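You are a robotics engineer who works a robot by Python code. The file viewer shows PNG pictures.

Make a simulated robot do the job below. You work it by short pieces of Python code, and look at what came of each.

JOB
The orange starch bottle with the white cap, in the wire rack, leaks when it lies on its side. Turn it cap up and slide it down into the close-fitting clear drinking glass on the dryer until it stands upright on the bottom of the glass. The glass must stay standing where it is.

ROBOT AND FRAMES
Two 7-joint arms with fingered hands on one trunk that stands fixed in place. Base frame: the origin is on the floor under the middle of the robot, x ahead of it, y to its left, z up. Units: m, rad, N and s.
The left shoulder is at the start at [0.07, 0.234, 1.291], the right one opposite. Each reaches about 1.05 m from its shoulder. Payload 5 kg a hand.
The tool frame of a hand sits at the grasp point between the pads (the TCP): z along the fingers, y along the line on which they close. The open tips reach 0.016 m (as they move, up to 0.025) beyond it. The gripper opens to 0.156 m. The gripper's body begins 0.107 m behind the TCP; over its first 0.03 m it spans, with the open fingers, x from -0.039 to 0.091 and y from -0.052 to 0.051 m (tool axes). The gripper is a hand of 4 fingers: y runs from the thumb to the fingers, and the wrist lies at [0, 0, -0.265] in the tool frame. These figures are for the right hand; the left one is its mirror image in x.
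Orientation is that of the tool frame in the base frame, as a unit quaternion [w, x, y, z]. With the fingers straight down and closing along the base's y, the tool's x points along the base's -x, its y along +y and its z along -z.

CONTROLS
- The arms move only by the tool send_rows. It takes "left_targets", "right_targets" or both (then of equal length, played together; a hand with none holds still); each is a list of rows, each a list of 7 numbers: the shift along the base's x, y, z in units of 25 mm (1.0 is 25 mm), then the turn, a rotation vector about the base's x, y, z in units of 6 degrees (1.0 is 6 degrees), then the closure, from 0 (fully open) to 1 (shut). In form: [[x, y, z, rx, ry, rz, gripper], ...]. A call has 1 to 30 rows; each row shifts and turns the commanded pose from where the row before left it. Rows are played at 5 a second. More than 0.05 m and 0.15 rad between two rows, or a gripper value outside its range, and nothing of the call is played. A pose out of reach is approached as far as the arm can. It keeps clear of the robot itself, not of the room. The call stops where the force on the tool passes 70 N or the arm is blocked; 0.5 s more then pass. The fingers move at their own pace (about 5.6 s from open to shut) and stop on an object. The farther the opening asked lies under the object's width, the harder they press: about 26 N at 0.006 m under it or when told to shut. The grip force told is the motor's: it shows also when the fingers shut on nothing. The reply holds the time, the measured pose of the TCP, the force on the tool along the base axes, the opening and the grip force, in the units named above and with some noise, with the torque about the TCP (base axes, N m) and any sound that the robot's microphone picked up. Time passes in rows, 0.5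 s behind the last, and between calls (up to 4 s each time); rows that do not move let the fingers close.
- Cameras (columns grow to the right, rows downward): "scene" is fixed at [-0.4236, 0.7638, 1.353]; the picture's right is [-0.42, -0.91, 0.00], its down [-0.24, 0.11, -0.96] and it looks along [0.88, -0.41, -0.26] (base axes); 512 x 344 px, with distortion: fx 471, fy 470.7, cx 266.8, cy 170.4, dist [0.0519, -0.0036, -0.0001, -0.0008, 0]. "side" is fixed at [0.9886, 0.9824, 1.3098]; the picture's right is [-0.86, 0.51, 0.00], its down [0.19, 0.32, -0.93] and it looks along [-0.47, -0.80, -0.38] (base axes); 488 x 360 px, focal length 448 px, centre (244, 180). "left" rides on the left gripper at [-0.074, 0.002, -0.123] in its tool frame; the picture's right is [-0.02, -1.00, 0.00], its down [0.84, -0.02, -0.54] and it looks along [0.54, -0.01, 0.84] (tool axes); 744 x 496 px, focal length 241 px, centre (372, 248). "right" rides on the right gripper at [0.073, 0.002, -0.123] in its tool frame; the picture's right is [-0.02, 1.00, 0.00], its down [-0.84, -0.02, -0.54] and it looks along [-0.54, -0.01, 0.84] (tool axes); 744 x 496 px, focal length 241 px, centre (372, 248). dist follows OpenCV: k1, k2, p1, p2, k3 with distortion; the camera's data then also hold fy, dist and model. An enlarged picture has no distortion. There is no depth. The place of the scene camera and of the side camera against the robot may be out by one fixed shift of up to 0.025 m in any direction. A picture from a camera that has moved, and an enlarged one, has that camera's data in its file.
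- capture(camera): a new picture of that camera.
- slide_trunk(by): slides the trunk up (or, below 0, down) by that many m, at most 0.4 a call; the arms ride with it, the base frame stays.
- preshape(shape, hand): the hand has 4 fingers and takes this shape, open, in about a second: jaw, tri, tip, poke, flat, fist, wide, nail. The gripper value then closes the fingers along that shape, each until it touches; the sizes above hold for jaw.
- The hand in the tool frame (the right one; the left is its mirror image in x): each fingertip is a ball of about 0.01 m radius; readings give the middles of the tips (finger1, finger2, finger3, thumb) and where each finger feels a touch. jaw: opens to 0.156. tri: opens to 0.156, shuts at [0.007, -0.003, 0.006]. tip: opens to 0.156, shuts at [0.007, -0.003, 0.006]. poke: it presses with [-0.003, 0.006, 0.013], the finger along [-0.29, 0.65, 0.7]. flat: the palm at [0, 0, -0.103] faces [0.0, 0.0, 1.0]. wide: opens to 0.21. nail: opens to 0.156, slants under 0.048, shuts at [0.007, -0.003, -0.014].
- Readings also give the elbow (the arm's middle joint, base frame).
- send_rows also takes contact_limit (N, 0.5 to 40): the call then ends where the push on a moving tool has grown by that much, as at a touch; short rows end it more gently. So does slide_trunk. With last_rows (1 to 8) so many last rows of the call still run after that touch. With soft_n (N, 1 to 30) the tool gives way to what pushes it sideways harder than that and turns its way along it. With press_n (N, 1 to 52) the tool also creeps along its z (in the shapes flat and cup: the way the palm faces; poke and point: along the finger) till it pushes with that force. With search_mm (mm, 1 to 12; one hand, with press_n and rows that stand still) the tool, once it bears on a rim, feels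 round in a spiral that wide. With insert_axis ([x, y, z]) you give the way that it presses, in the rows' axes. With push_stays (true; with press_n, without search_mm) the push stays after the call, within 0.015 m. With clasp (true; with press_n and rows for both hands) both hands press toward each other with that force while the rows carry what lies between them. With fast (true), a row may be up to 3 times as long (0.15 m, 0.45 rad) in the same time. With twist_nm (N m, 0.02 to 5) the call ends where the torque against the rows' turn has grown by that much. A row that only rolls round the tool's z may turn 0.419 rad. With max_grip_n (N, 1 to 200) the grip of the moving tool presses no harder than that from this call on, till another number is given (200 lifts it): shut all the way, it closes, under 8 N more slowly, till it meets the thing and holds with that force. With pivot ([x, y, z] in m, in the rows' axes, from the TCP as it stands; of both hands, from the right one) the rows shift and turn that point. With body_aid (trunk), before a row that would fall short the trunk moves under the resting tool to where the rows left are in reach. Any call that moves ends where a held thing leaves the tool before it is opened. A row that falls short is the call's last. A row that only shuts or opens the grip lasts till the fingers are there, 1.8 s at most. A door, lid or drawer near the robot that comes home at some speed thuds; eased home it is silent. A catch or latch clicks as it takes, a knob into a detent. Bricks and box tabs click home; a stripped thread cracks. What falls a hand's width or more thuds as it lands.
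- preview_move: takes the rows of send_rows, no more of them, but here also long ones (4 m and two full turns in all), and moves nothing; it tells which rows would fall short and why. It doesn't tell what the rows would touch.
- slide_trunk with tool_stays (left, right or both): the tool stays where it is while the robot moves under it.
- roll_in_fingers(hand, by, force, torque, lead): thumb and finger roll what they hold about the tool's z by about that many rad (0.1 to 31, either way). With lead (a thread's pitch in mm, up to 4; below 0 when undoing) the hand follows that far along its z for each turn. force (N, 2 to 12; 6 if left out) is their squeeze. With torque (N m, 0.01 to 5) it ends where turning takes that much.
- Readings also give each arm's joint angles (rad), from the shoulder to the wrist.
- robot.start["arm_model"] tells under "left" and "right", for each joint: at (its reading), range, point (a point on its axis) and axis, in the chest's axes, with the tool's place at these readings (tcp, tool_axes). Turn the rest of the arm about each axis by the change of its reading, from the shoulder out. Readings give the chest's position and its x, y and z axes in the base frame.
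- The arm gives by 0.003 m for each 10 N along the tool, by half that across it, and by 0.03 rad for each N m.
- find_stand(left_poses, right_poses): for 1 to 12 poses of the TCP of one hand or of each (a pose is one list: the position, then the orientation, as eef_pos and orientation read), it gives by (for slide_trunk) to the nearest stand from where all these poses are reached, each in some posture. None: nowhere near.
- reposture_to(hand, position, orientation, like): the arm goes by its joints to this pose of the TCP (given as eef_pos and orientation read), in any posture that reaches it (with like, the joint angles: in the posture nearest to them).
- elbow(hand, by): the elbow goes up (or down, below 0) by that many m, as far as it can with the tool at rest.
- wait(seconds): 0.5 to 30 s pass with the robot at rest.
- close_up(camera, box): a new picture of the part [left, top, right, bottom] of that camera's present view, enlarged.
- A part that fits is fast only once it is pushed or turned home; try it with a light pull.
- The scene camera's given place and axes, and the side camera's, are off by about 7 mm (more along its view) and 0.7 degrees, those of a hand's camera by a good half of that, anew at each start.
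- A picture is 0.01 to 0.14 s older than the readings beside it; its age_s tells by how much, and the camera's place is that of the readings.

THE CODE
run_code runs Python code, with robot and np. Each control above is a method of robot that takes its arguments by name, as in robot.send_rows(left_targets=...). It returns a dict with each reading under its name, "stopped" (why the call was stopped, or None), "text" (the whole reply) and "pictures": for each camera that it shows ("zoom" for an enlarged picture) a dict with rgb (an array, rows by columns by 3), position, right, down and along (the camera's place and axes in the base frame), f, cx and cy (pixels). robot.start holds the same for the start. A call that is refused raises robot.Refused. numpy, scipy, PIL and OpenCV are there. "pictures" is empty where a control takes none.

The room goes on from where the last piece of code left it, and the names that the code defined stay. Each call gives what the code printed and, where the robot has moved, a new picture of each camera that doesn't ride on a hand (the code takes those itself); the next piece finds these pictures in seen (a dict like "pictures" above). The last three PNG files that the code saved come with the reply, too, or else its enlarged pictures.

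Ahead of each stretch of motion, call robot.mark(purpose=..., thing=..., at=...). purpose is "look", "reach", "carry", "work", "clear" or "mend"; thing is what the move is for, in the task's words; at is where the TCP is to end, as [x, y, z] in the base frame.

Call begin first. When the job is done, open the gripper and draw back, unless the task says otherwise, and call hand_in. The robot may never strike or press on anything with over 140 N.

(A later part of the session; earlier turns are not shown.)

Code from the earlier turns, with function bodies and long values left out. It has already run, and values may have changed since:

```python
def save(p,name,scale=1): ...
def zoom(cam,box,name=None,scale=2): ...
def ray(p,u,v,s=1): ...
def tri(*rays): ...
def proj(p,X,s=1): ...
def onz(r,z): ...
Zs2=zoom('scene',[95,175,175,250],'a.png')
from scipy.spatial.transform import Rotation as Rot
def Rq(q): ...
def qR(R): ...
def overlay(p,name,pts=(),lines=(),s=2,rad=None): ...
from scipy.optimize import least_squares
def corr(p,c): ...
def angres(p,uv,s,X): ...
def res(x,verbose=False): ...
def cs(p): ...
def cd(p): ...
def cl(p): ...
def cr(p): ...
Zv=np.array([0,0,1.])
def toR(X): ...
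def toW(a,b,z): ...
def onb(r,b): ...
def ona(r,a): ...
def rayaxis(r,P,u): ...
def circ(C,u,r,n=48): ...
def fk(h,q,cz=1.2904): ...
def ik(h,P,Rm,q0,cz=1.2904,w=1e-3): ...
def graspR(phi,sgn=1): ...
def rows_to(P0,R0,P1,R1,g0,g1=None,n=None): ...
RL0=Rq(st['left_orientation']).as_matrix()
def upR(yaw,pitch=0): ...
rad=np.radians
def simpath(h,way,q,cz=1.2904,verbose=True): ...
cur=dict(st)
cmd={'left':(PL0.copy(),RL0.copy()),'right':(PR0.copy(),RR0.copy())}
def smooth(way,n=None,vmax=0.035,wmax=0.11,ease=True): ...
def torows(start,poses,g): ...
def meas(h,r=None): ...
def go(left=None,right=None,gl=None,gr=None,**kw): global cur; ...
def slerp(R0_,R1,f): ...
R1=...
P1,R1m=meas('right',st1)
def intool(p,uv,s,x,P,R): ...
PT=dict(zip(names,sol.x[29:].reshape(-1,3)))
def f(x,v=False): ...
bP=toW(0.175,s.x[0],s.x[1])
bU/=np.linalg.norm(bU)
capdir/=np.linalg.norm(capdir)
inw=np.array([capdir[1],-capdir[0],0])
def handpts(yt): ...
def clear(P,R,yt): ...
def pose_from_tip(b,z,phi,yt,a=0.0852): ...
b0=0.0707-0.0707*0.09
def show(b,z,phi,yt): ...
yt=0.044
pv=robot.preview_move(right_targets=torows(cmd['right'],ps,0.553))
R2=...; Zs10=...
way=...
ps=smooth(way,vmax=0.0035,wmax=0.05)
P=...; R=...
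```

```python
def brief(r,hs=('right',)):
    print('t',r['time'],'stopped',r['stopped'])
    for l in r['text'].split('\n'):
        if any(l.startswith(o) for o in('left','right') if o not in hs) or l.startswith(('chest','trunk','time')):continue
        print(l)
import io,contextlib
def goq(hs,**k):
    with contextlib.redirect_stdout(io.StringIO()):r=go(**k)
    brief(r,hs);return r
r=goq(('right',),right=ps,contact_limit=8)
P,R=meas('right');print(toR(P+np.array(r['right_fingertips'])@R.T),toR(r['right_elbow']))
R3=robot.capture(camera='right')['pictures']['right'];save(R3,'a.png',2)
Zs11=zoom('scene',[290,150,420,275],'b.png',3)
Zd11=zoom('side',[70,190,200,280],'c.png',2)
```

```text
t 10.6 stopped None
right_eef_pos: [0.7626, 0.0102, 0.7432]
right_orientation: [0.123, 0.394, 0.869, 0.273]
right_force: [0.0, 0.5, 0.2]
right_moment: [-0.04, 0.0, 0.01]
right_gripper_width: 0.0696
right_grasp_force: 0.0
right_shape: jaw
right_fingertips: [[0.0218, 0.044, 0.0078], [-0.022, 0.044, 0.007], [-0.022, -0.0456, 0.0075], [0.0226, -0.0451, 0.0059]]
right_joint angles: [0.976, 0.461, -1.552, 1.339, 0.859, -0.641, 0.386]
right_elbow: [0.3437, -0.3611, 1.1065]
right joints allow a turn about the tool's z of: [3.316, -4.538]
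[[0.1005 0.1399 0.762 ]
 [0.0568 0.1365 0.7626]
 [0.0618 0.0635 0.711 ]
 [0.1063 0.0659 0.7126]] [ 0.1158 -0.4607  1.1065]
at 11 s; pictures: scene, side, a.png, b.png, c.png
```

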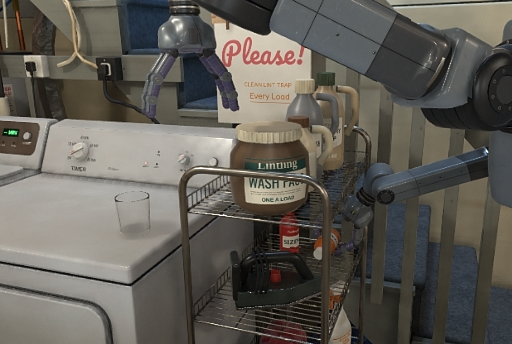

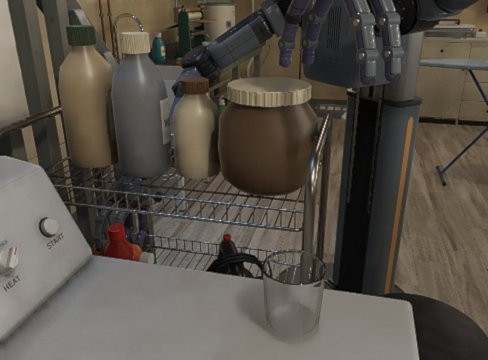

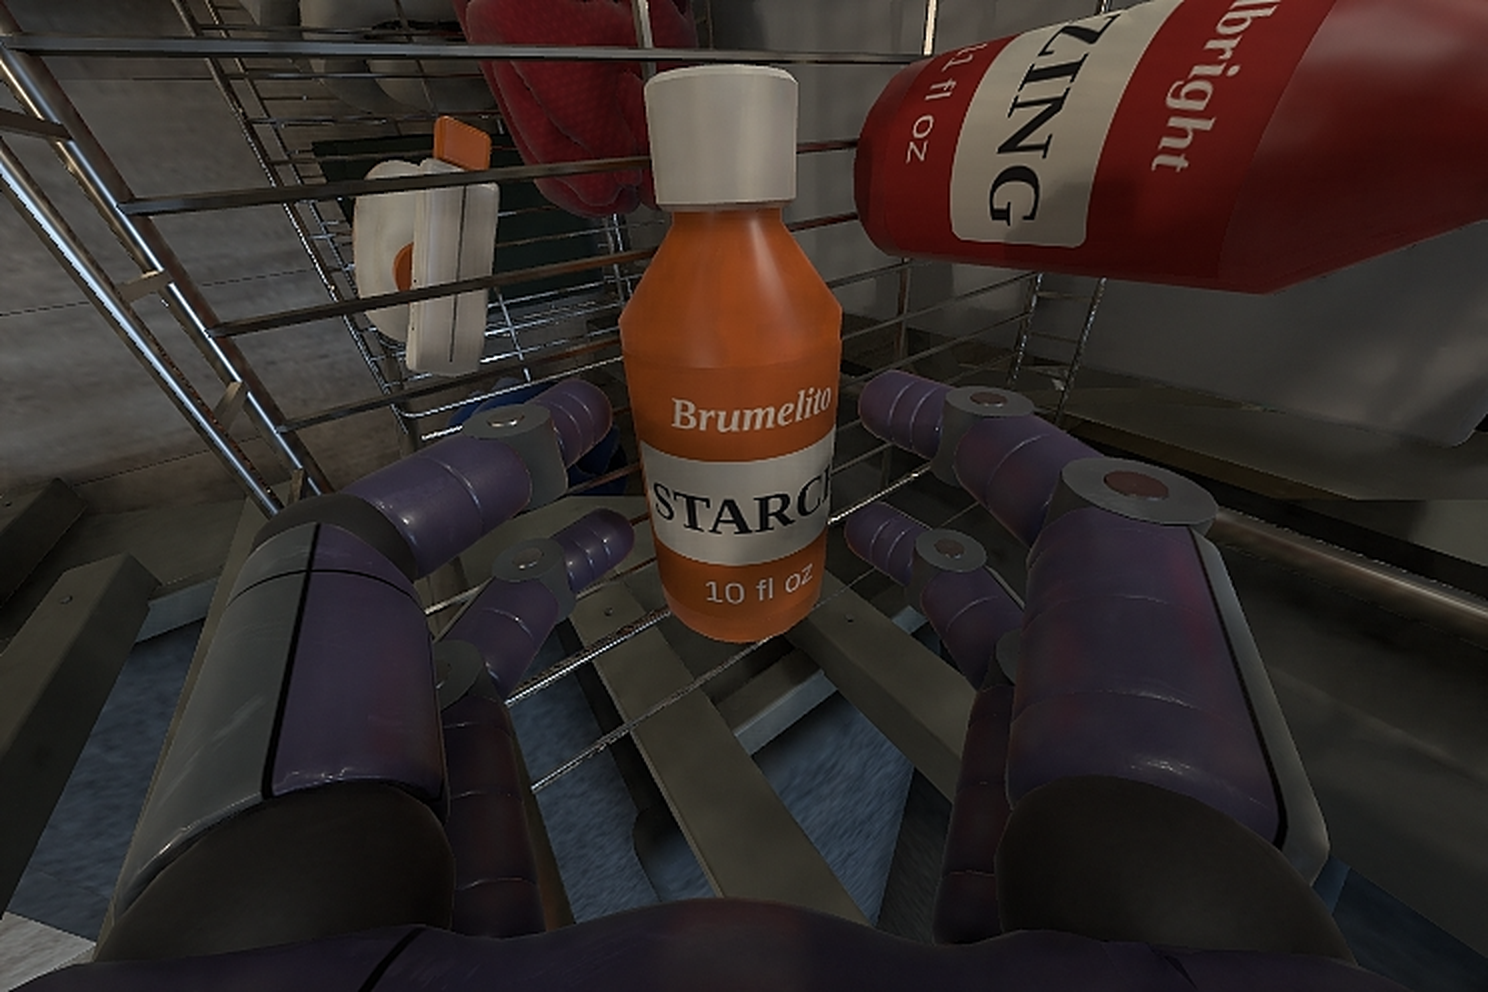

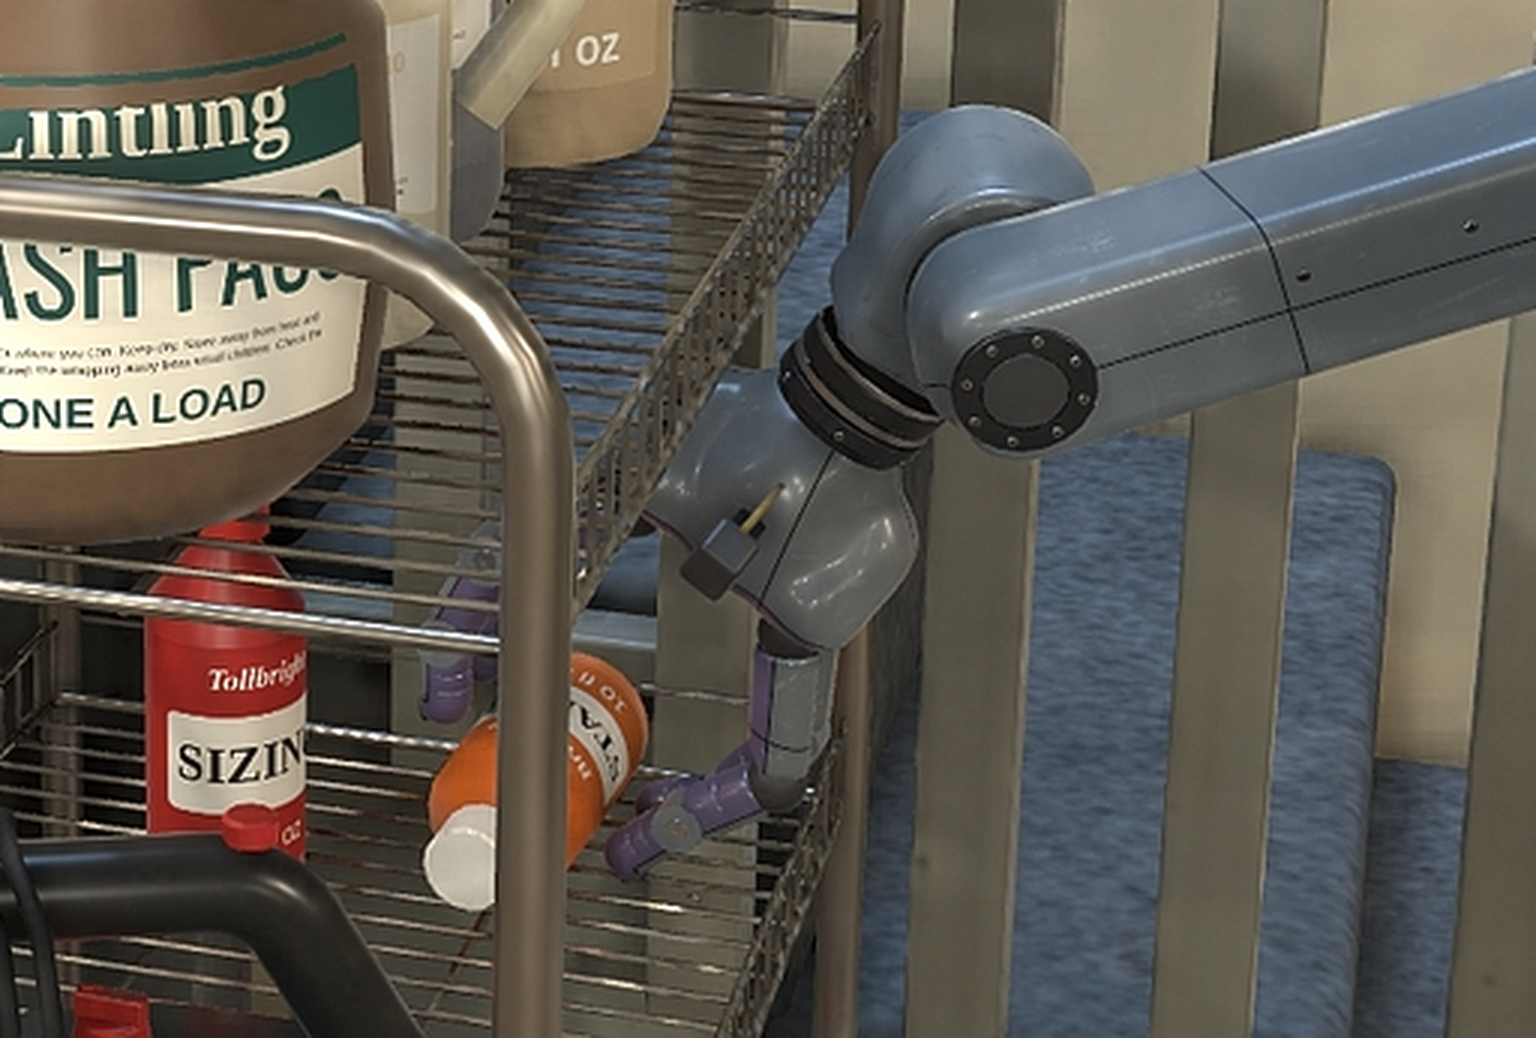

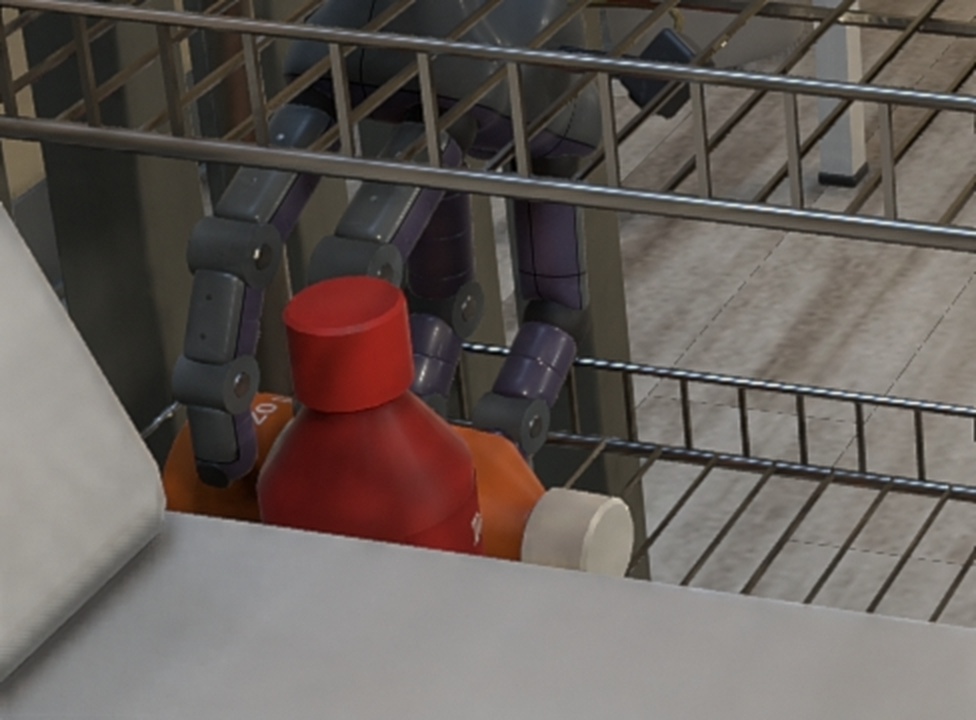

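```python
def fitaxis(obs,P0,u0,verbose=True):
    e1=np.cross(u0,[0.3,0.5,0.8]);e1/=np.linalg.norm(e1);e2=np.cross(u0,e1)
    def mk(x):
        u=u0+x[2]*e1+x[3]*e2;return P0+x[0]*e1+x[1]*e2,u/np.linalg.norm(u)
    def f(x):
        P,u=mk(x);return np.array([abs(rayaxis(ray(p,*uv,s),P,u)[0])-r_ for p,s,r_,uvs in obs for uv in uvs])
    s_=least_squares(f,np.zeros(4),x_scale=0.01)
    if verbose:print('res',np.round(s_.fun*1000,1))
    return mk(s_.x)
P,R=meas('right')
bP2,bU2=fitaxis([(cr(R3),2,.0298,[(625,360),(645,490),(662,590),(841,360),(832,490),(825,585)]),(cr(R3),2,.0165,[(645,95),(656,198),(799,92),(795,195)]),(cs(Zs11),3,.0298,[(448,756),(480,720),(590,835),(630,778)]),(cs(Zs11),3,.0165,[(431,838)]),(cd(Zd11),2,.0165,[(565,490),(605,496)]),(cd(Zd11),2,.0298,[(470,428)])],bP+0.04*inw,bU)
C=bP2+0.09*bU2;print(toR(C),R.T@(C-P),R.T@bU2)
for uv in[(645,85),(798,82),(620,318),(843,312)]:print(np.round(rayaxis(ray(cr(R3),*uv,2),bP2,bU2),4))
Rf=graspR(rad(34.0));Cc=C.copy();Cc[2]=0.7306;Pf=Cc-(0.006+0.0035)*Rf[:,2];Pf+=capdir*((cmd['right'][0]-Pf)@capdir)
print(toR(Pf),toR(cmd['right'][0]),clear(Pf,Rf,.039),clear(Pf,Rf,.042))
```

```text
res [-0.9 -0.5 -0.7 -0.4 -0.   0.2 -0.3 -0.3 -0.1 -0.4  0.3 -0.7  0.4  0.8
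 -0.1 -0.3  0.1  0.7]
[0.0822 0.1069 0.7319] [0.0013427  0.00077846 0.01429071] [-9.99986753e-01  5.07587564e-03  8.53945061e-04]
[ 0.016  -0.0009]
[-0.0161 -0.0006]
[0.0285 0.0442]
[-0.0289  0.0448]
[0.0819 0.1015 0.7385] [0.0823 0.0965 0.7427] {'railf3': np.float64(0.0074999999999999945), 'railth': np.float64(0.006695893312442405), 'top': np.float64(0.0017134992343637813), 'floor': np.float64(0.0011999999999999789)} {'railf3': np.float64(0.006167282231242683), 'railth': np.float64(0.005513328778042904), 'top': np.float64(0.0017134992343637813), 'floor': np.float64(-0.000500000000000056)}
at 11 s; pictures: none, as the robot has not moved
```

```python
Rf=graspR(rad(34.5));Pf=Cc-0.002*inw-(0.006+0.0038)*Rf[:,2];Pf+=capdir*((cmd['right'][0]-Pf)@capdir)
print(clear(Pf,Rf,.039))
P0_,R0_=cmd['right']
ps=[(P0_+(Pf-P0_)*f_,slerp(R0_,Rf,f_)) for f_ in(0.5,1,1,1,1,1)]
r=goq(('right',),right=ps,gr=[0.58,0.60,0.62,0.75,1,1])
P,R=meas('right');print(toR(P+np.array(r['right_fingertips'])@R.T))
R4=robot.capture(camera='right')['pictures']['right'];save(R4,'a.png',2)
```

```text
{'railf3': np.float64(0.005559761449887806), 'railth': np.float64(0.00478004259846075), 'top': np.float64(0.005887131557886015), 'floor': np.float64(0.0010999999999999899)}
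t 12.6 stopped None
right_eef_pos: [0.7632, 0.0123, 0.7388]
right_orientation: [0.123, 0.394, 0.869, 0.273]
right_force: [1.2, 0.5, 0.1]
right_mean force: [0.5, 0.48, 0.77]
right_moment: [0.03, -0.05, -0.02]
right_gripper_width: 0.0537
right_grasp_force: 25.8
right_shape: jaw
right_fingertips: [[0.0223, 0.0358, 0.0055], [-0.022, 0.0356, 0.0065], [-0.0224, -0.0351, 0.0051], [0.0217, -0.0351, 0.0057]]
right_touch: [[0.0216, 0.0305, 0.0068], [-0.0224, 0.0297, 0.007], [-0.0217, -0.0281, 0.0055], [0.0216, -0.029, 0.0057]]
right_joint angles: [0.97, 0.447, -1.553, 1.318, 0.859, -0.632, 0.38]
right_elbow: [0.3429, -0.3566, 1.1012]
right joints allow a turn about the tool's z of: [3.316, -4.363]
[[0.1026 0.1338 0.7548]
 [0.0583 0.1313 0.7538]
 [0.0619 0.0726 0.7145]
 [0.1059 0.0759 0.7141]]
at 13 s; pictures: scene, side, a.png
```

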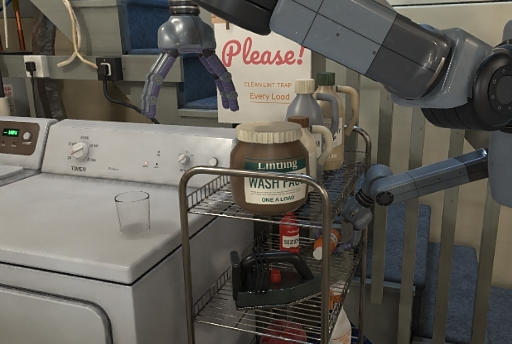

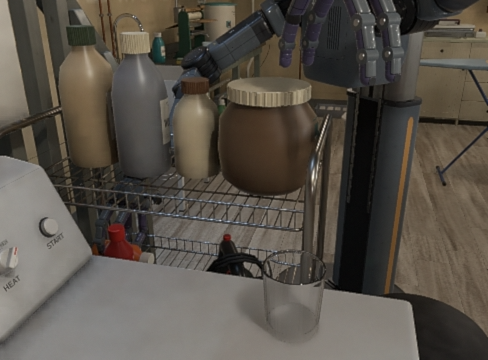

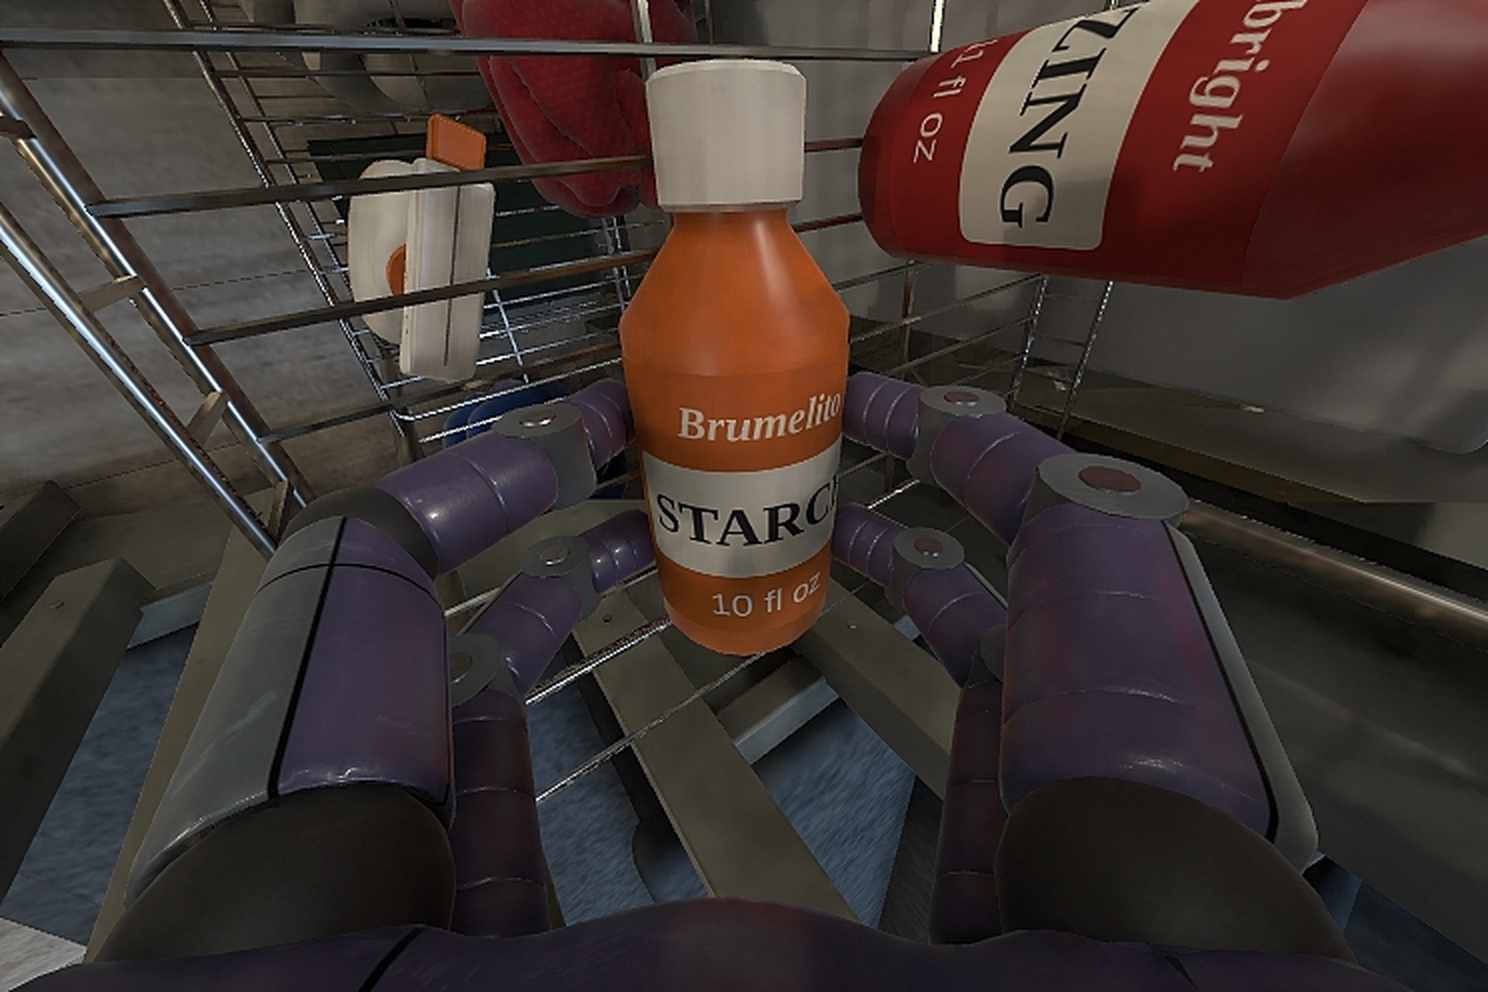

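```python
def clear2(P,R):
    S=np.vstack(list(handpts(0.036).values())+[np.array([[x,0,.01,.03 if x<.05 else .018] for x in np.linspace(-.055,.09,16)]),np.array([[.075,0,-.125,.02]])])
    X=toR(P+S[:,:3]@R.T);r_=S[:,3]
    rail=np.min(np.hypot(X[:,1]-.002,X[:,2]-.7325)-r_-.002)
    top=np.min(np.hypot(np.maximum(.002-X[:,1],0),np.maximum(np.maximum(.9817-X[:,2],X[:,2]-1.0155),0))-r_-.003)
    post=np.min(np.hypot(X[:,0]+.008,X[:,1])-r_-.012)
    jug=np.min(np.sqrt(np.maximum(.03-X[:,1],0)**2+np.maximum(X[:,0]-.37,0)**2+np.maximum(np.maximum(.98-X[:,2],X[:,2]-1.27),0)**2)-r_)
    return np.round(np.array([rail,top,post,jug])*1000)
yaw=rad(85);RH=upR(yaw);PH=np.array([0.44,0.17,1.22])
Ra=graspR(rad(52))
wayR=[cmd['right'],(toW(0.086,0.075,0.775),graspR(rad(36.5))),(toW(0.097,0.015,0.808),graspR(rad(44))),(toW(0.125,-0.075,0.84),Ra),
 (toW(0.21,-0.12,0.94),slerp(Ra,RH,0.45)),(toW(0.32,-0.10,1.09),slerp(Ra,RH,0.85)),(PH,RH)]
psR=smooth(wayR,vmax=0.028,wmax=0.11);print(len(psR))
for P,R in psR:print(toR(P),clear2(P,R),round(np.linalg.norm(P-0.265*R[:,2]-[.07,-.234,1.29]),3))
RLH=Rot.from_euler('z',-5,degrees=True).as_matrix()@np.diag([-1.,1,-1])
PLH=PH+0.01*RH[:,2]+[0,0,0.135]
nL=len(psR)
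wayL=[cmd['left'],(np.array([0.51,0.42,1.34]),slerp(RL0,RLH,.4)),(PLH,RLH)]
pl=smooth(wayL,n=16);psL=[cmd['left']]*(nL-16)+pl
if nL<=30:print(robot.preview_move(right_targets=torows(cmd['right'],psR,1),left_targets=torows(cmd['left'],psL,0.5))['text'])
simpath('right',wayR,np.array(cur['right_joint angles']));simpath('left',wayL,np.array(cur['left_joint angles']));
```

```text
31
[0.0826 0.0957 0.7462] [10.  8. 51. 37.] 0.678
[0.0842 0.0859 0.7624] [16. 14. 52. 42.] 0.661
[0.087  0.0687 0.7803] [19. 31. 39. 41.] 0.635
[0.0907 0.0463 0.7938] [25. 31. 23. 50.] 0.606
[0.0954 0.0218 0.805 ] [32. 47. 12. 69.] 0.578
[ 0.1009 -0.0029  0.8146] [43. 63. 12. 73.] 0.551
[ 0.1068 -0.0305  0.8226] [54. 65. 23. 81.] 0.524
[ 0.1142 -0.056   0.8303] [71. 74. 43. 97.] 0.5
[ 0.1243 -0.0742  0.8394] [ 88.  84.  62. 109.] 0.479
[ 0.1365 -0.0854  0.8506] [105.  87.  79. 112.] 0.463
[ 0.149  -0.0946  0.8632] [118.  87.  95. 112.] 0.451
[ 0.1616 -0.1021  0.8772] [129.  84. 110. 112.] 0.443
[ 0.1742 -0.1081  0.8922] [139.  83. 126. 112.] 0.439
[ 0.1868 -0.113   0.9082] [149.  83. 142. 112.] 0.438
[ 0.1992 -0.117   0.9248] [160.  82. 157. 112.] 0.437
[ 0.2114 -0.1203  0.942 ] [173.  81. 170. 112.] 0.434
[ 0.2249 -0.1225  0.9607] [186.  83. 178. 114.] 0.429
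[ 0.2402 -0.1229  0.9813] [201.  83. 187. 114.] 0.423
[ 0.2567 -0.1215  1.0032] [217.  82. 197. 113.] 0.417
[ 0.2737 -0.1185  1.0256] [234.  80. 207. 110.] 0.409
[ 0.2904 -0.1139  1.0481] [252.  76. 218. 106.] 0.402
[ 0.3062 -0.1076  1.0699] [269.  69. 229. 100.] 0.395
[ 0.3203 -0.0998  1.0905] [285.  63. 238.  92.] 0.389
[ 0.3338 -0.0908  1.1101] [301.  61. 247.  83.] 0.384
[ 0.3478 -0.0808  1.1293] [318.  62. 257.  73.] 0.38
[ 0.3623 -0.0699  1.1482] [334.  68. 262.  62.] 0.377
[ 0.3771 -0.0581  1.1667] [351.  76. 268.  50.] 0.376
[ 0.3922 -0.0453  1.1848] [367.  88. 275.  38.] 0.376
[ 0.4074 -0.0315  1.2026] [384. 101. 278.  26.] 0.377
[ 0.4181 -0.0212  1.2148] [396. 112. 279.  18.] 0.379
[ 0.4227 -0.0167  1.22  ] [401. 117. 280.  14.] 0.381
[ 0.96  0.57 -1.53  1.51  0.79 -0.67  0.45] 0.0 elbow [ 0.1  -0.5   1.11] wrist [ 0.1  -0.08  0.99]
[ 0.83  0.8  -1.46  1.78  0.56 -0.57  0.59] 0.0 elbow [ 0.1  -0.58  1.11] wrist [ 0.11 -0.17  1.  ]
[ 0.55  1.07 -1.31  2.04  0.19 -0.42  0.81] 0.0 elbow [ 0.11 -0.69  1.13] wrist [ 0.14 -0.28  1.  ]
[ 0.89  1.33 -1.4   2.31  1.73 -0.33  0.15] 0.0 elbow [ 0.1  -0.73  1.22] wrist [ 0.11 -0.33  1.07]
[ 0.85  1.29 -1.12  2.39  2.52 -0.41  0.1 ] 0.0 elbow [ 0.09 -0.72  1.22] wrist [ 0.16 -0.3   1.13]
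[ 1.45  0.97 -1.52  2.43  2.38 -0.04  0.69] 0.0 elbow [ 0.05 -0.6   1.27] wrist [ 0.25 -0.22  1.22]
[-0.04  2.12  0.5   1.82  2.23 -1.81  2.02] 0.0 elbow [ 0.91 -0.    1.49] wrist [0.55 0.21 1.6 ]
[-0.06  2.41  0.8   2.03  2.6  -1.63  2.37] 0.0 elbow [ 0.86 -0.05  1.56] wrist [ 0.43 -0.01  1.62]
at 13 s; pictures: none, as the robot has not moved
```

```python
yaw=rad(97);RH=upR(yaw);PH=np.array([0.43,0.18,1.22])
wayR=[cmd['right'],(toW(0.092,0.075,0.775),graspR(rad(36.5))),(toW(0.113,0.015,0.808),graspR(rad(44))),(toW(0.145,-0.07,0.842),Ra),
 (toW(0.225,-0.11,0.94),slerp(Ra,RH,0.42)),(toW(0.335,-0.095,1.09),slerp(Ra,RH,0.85)),(PH,RH)]
psR=smooth(wayR,n=30,vmax=0.028,wmax=0.11)
print(np.min([clear2(P,R) for P,R in psR],0))
RLH=Rot.from_euler('z',7,degrees=True).as_matrix()@np.diag([-1.,1,-1])
PLH=PH+0.01*RH[:,2]+[0,0,0.13]
wayL=[cmd['left'],(np.array([0.51,0.42,1.335]),slerp(RL0,RLH,.4)),(PLH,RLH)]
psL=[cmd['left']]*14+smooth(wayL,n=16);gl=np.r_[np.zeros(14),np.linspace(0.04,0.5,16)]
pv=robot.preview_move(right_targets=torows(cmd['right'],psR,1),left_targets=torows(cmd['left'],psL,gl));print(pv['text'])
if 'every row' in pv['text']:
    robot.mark(purpose='carry',thing='orange starch bottle',at=[float(x) for x in PH])
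    r=goq(('left','right'),right=psR,left=psL,gl=gl,gr=1)
    R5=robot.capture(camera='right')['pictures']['right'];save(R5,'a.png',2)
    L5=robot.capture(camera='left')['pictures']['left'];save(L5,'b.png',2)
```

```text
[10.  8. 26. 11.]
every row is in reach
left fingertips at the last pose, as now bent (base frame): [[0.44, 0.281, 1.344], [0.396, 0.276, 1.344], [0.417, 0.101, 1.344], [0.461, 0.106, 1.344]]
right fingertips at the last pose, as now bent (base frame): [[0.466, 0.19, 1.243], [0.466, 0.19, 1.199], [0.396, 0.18, 1.198], [0.396, 0.181, 1.242]]
t 19.2 stopped None
left_eef_pos: [0.4288, 0.1911, 1.3486]
left_orientation: [0.001, -0.059, 0.998, 0.003]
left_force: [-1.0, -1.1, -0.3]
left_moment: [0.02, 0.0, 0.02]
left_gripper_width: 0.0784
left_grasp_force: 0.0
left_shape: jaw
left_fingertips: [[-0.0218, 0.0493, 0.0062], [0.0222, 0.0495, 0.0061], [0.0219, -0.049, 0.0064], [-0.0217, -0.0489, 0.0066]]
left_joint angles: [-0.024, 2.363, 0.777, 2.079, 2.592, -1.642, 2.583]
left_elbow: [0.0994, 0.4646, 1.5541]
right_eef_pos: [0.4312, 0.1807, 1.2208]
right_orientation: [-0.53, 0.467, 0.53, 0.469]
right_force: [0.9, 0.4, -3.7]
right_moment: [-0.01, 0.03, -0.02]
right_gripper_width: 0.0537
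right_grasp_force: 26.2
right_shape: jaw
right_fingertips: [[0.0223, 0.0358, 0.0055], [-0.022, 0.0356, 0.0065], [-0.0224, -0.0351, 0.0051], [0.0217, -0.0351, 0.0057]]
right_touch: [[0.0212, 0.0306, 0.0072], [-0.0227, 0.0308, 0.0066], [-0.022, -0.028, 0.0063], [0.0226, -0.0291, 0.0062]]
right_joint angles: [1.131, 0.869, -1.182, 2.281, 2.447, -0.415, 0.545]
right_elbow: [0.3004, -0.4845, 1.1961]
left joints allow a turn about the tool's z of: [5.934, -0.524]
right joints allow a turn about the tool's z of: [2.793, -3.84]
at 19 s; pictures: scene, side, a.png, b.png
```

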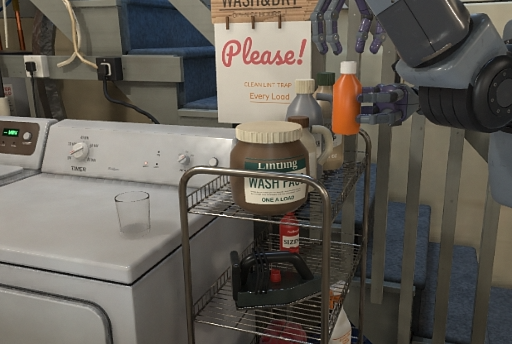

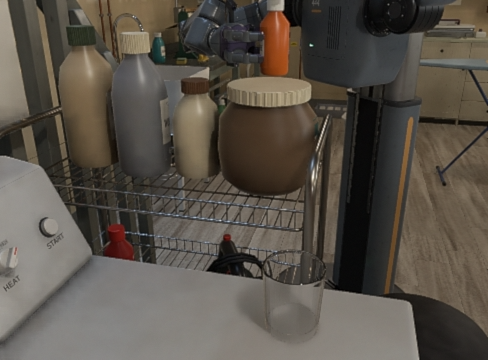

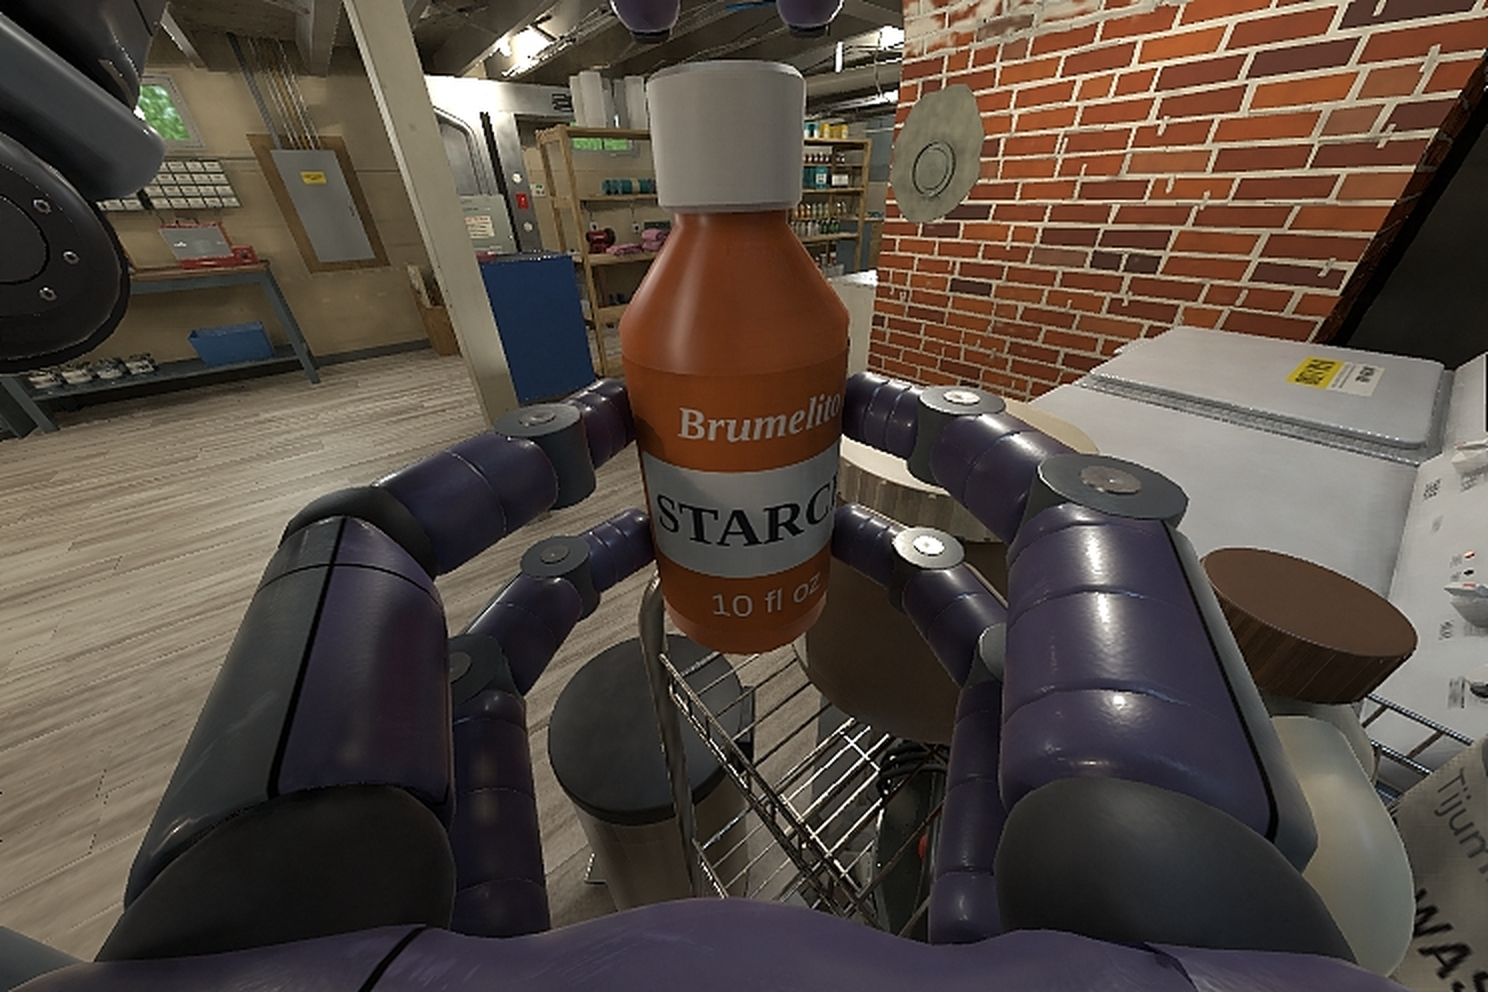

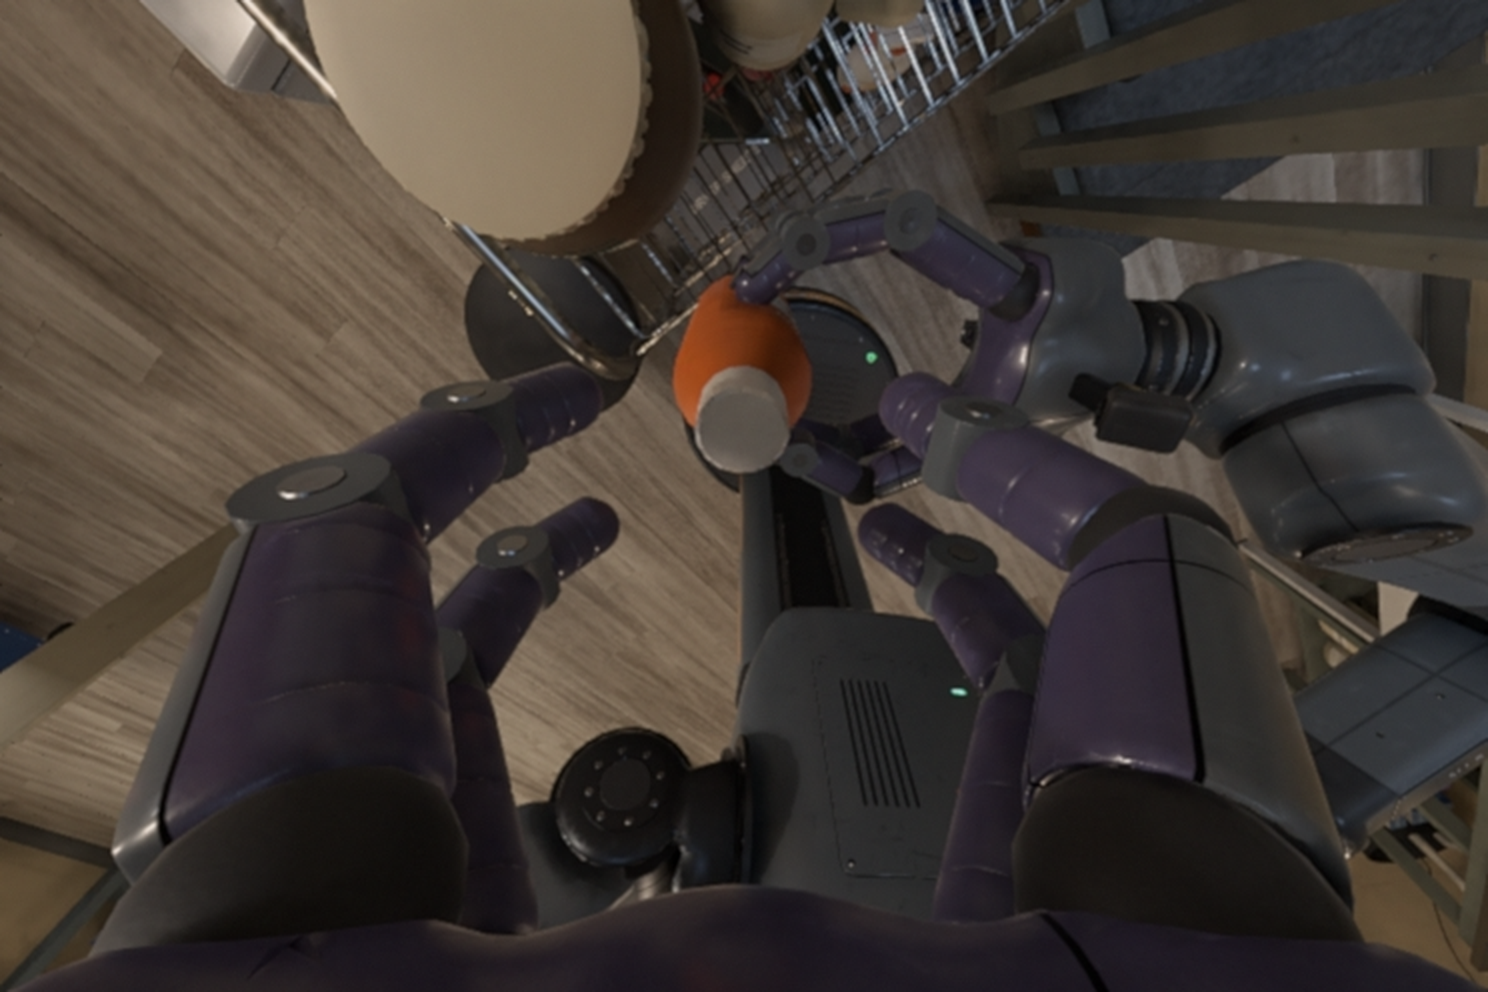

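```python
st3=cur
PL,RL=meas('left');PR,RR=meas('right')
TL3=cmd['left'][0]+np.array(cur['left_fingertips'])@RL.T
axis=PH+0.0098*RH[:,2]
prof=[(0.093,.0165),(0.070,.0165),(0.0465,.0295),(-0.053,.0295),(-0.06,.0245)]
Ls=[circ(axis+[0,0,h],Zv,r_) for h,r_ in prof]
Zs12=zoom('scene',[290,25,410,145]);overlay(cs(Zs12),'a.png',TL3,Ls,s=3,rad=.0098)
Zd12=zoom('side',[220,0,330,85]);overlay(cd(Zd12),'b.png',TL3,Ls,s=2.5,rad=.0098)
G=PT['rim'];print(G)
Lg=[circ(np.array([G[0],G[1],z]),Zv,r_) for z,r_ in((G[2],.0402),(0.927,.034),(0.915,.0355))]
overlay(cs(Zs2),'c.png',[],Lg)
```

```text
[0.6871622  0.61921984 1.00748727]
at 19 s; pictures: a.png, b.png, c.png
```

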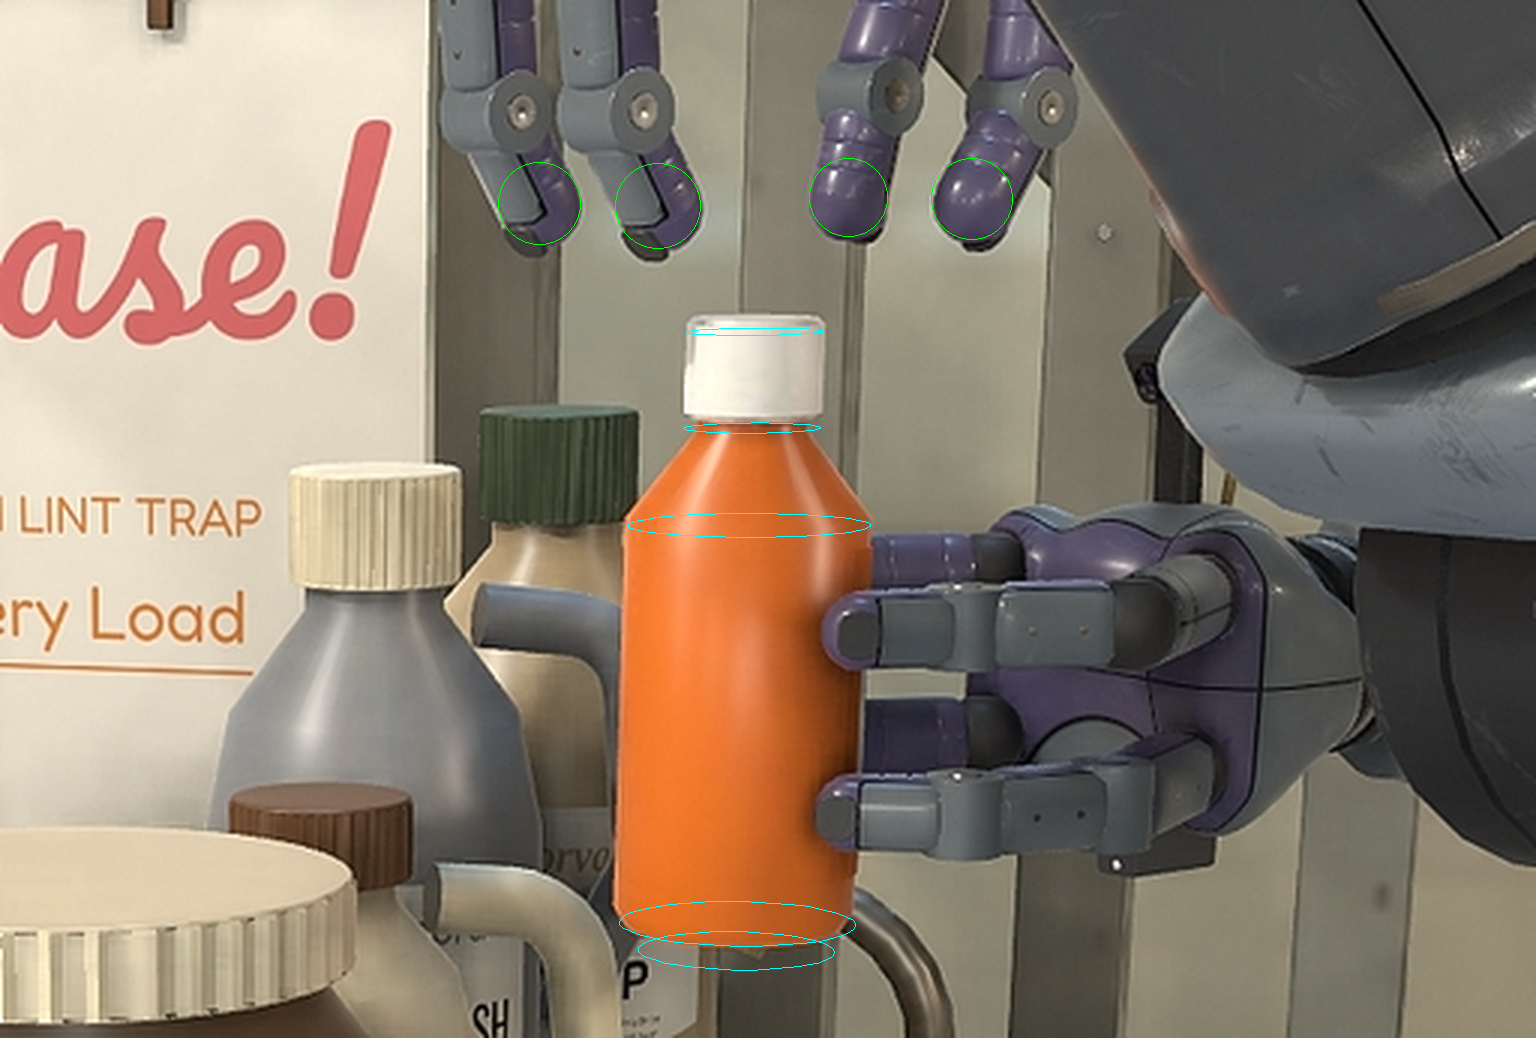

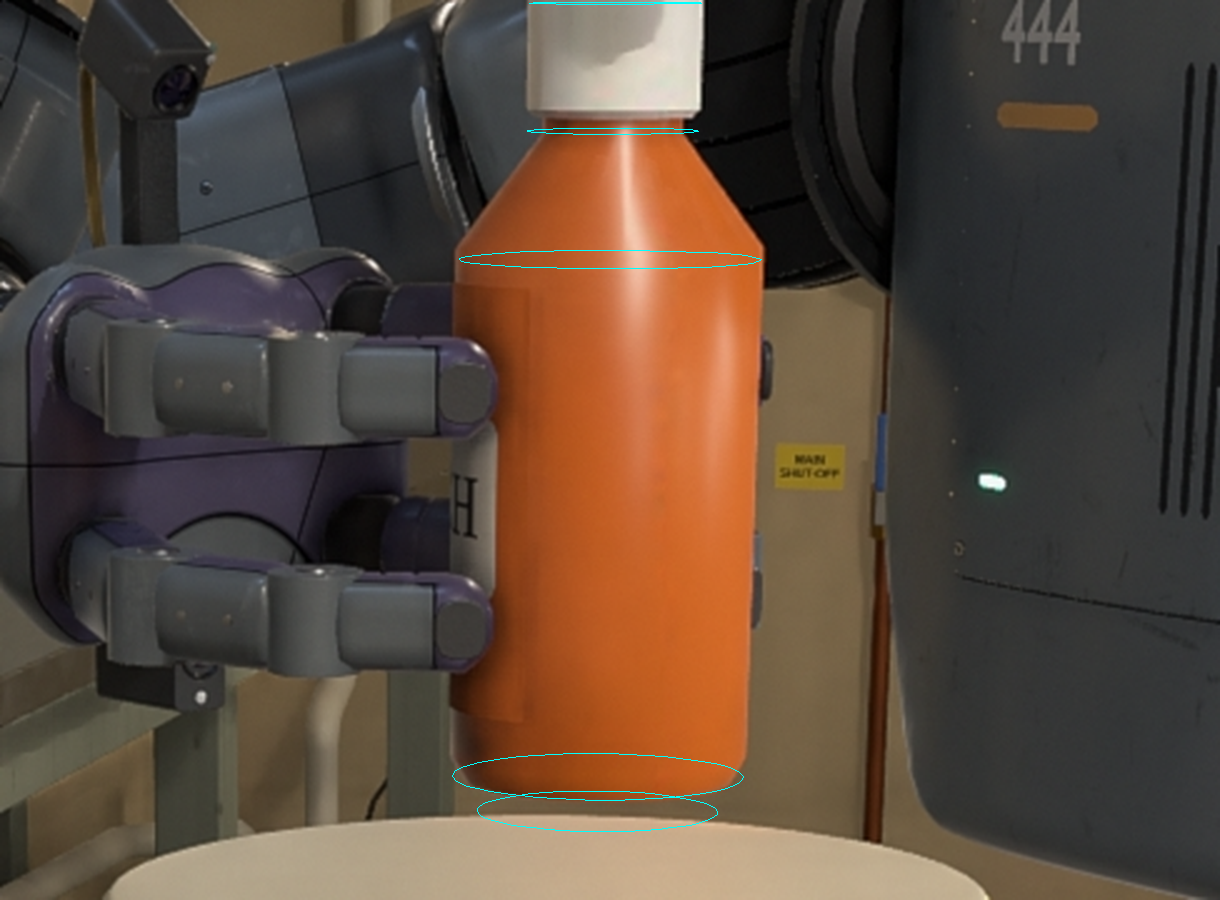

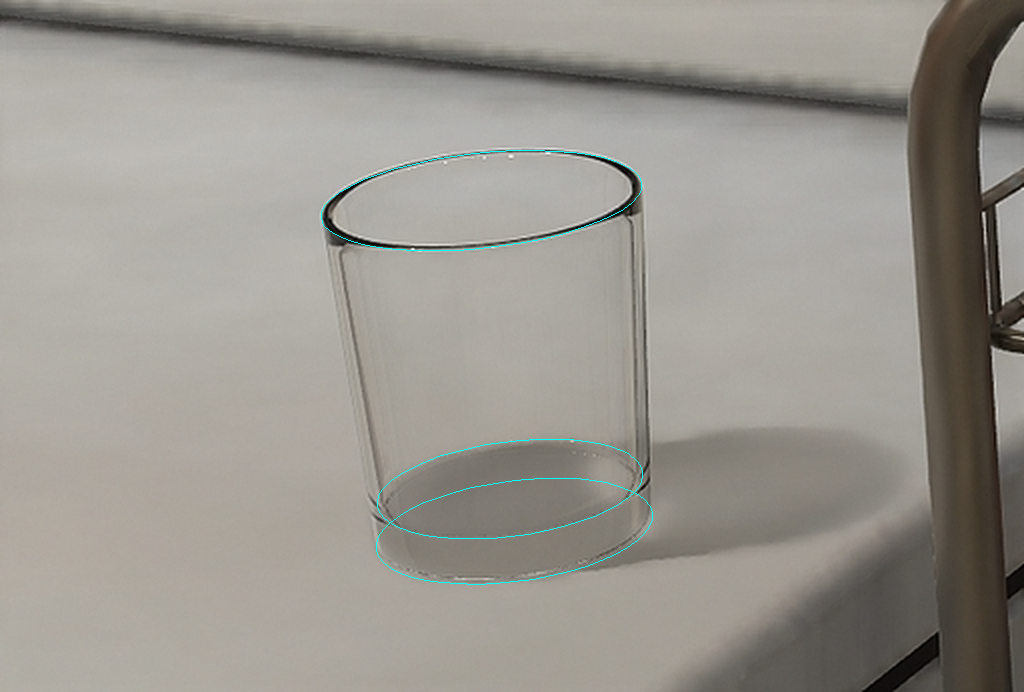

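```python
bP3,bU3=fitaxis([(cs(Zs12),3,.030,[(624,535),(619,720),(615,895),(871,530),(854,900)]),(cs(Zs12),3,.0168,[(686,330),(684,410),(826,330),(823,410)]),(cd(Zd12),2.5,.030,[(455,265),(451,735),(765,265),(757,480),(748,735)]),(cd(Zd12),2.5,.0168,[(528,20),(527,100),(704,20),(702,100)])],axis,Zv)
print(bP3,bU3,axis,cmd['left'][0])
Pgl=np.array([axis[0],axis[1],1.2675])
ps=smooth([cmd['left'],(Pgl,RLH)],vmax=0.016)
gl=[0.5]*len(ps)
pv=robot.preview_move(left_targets=torows(cmd['left'],ps,gl));print(pv['text'])
if 'every row' in pv['text']:
    robot.mark(purpose='reach',thing='orange starch bottle',at=[float(x) for x in Pgl])
    gl=list(np.linspace(0.5,0.6,len(ps)))+[0.635,0.67,0.72,1,1,1]
    r=goq(('left','right'),left=ps+[ps[-1]]*6,gl=gl)
    Zs13=zoom('scene',[290,25,410,145],'a.png',3)
    Zd13=zoom('side',[220,0,330,85],'b.png',2.5)
```

```text
res [ 0.2  0.  -0.3 -0.3 -0.2 -0.  -0.2 -0.   0.1  0.3 -0.   0.1  0.   0.
  0.1 -0.   0.1  0.1]
[0.42908081 0.19028293 1.22      ] [-0.00539795 -0.00722772  0.99995931] [0.42880568 0.18972695 1.22      ] [0.42878131 0.18992546 1.35      ]
every row is in reach
left fingertips at the last pose, as now bent (base frame): [[0.445, 0.242, 1.261], [0.401, 0.237, 1.261], [0.413, 0.14, 1.261], [0.456, 0.145, 1.26]]
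t 24.1 stopped None
left_eef_pos: [0.4291, 0.1911, 1.2673]
left_orientation: [0.001, -0.058, 0.998, 0.002]
left_force: [1.3, 0.7, -0.2]
left_mean force: [-0.06, -0.39, -0.03]
left_moment: [-0.02, 0.02, -0.02]
left_gripper_width: 0.0426
left_grasp_force: 25.6
left_shape: jaw
left_fingertips: [[-0.0224, 0.0283, 0.0052], [0.0221, 0.0277, 0.0053], [0.022, -0.0291, 0.0051], [-0.0226, -0.0288, 0.0055]]
left_touch: [[-0.0178, 0.0243, 0.0056], [0.0181, 0.0235, 0.0045], [0.0181, -0.0237, 0.0048], [-0.0194, -0.024, 0.0049]]
left_joint angles: [-0.038, 2.32, 0.689, 2.253, 2.505, -1.484, 2.618]
left_elbow: [0.1033, 0.4771, 1.5462]
right_eef_pos: [0.4298, 0.1808, 1.2215]
right_orientation: [-0.531, 0.465, 0.531, 0.469]
right_force: [-1.8, 0.2, 0.2]
right_mean force: [0.08, 0.34, -2.05]
right_moment: [-0.03, 0.0, 0.09]
right_gripper_width: 0.0537
right_grasp_force: 26.1
right_shape: jaw
right_fingertips: [[0.0223, 0.0358, 0.0055], [-0.022, 0.0356, 0.0065], [-0.0224, -0.0351, 0.0051], [0.0221, -0.0355, 0.0054]]
right_touch: [[0.0221, 0.0294, 0.0075], [-0.0216, 0.0297, 0.0063], [-0.0228, -0.028, 0.0062], [0.0227, -0.0289, 0.0064]]
right_joint angles: [1.129, 0.871, -1.178, 2.283, 2.449, -0.415, 0.543]
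right_elbow: [0.3004, -0.4845, 1.1961]
left joints allow a turn about the tool's z of: [5.934, -0.524]
at 24 s; pictures: scene, side, a.png, b.png
```

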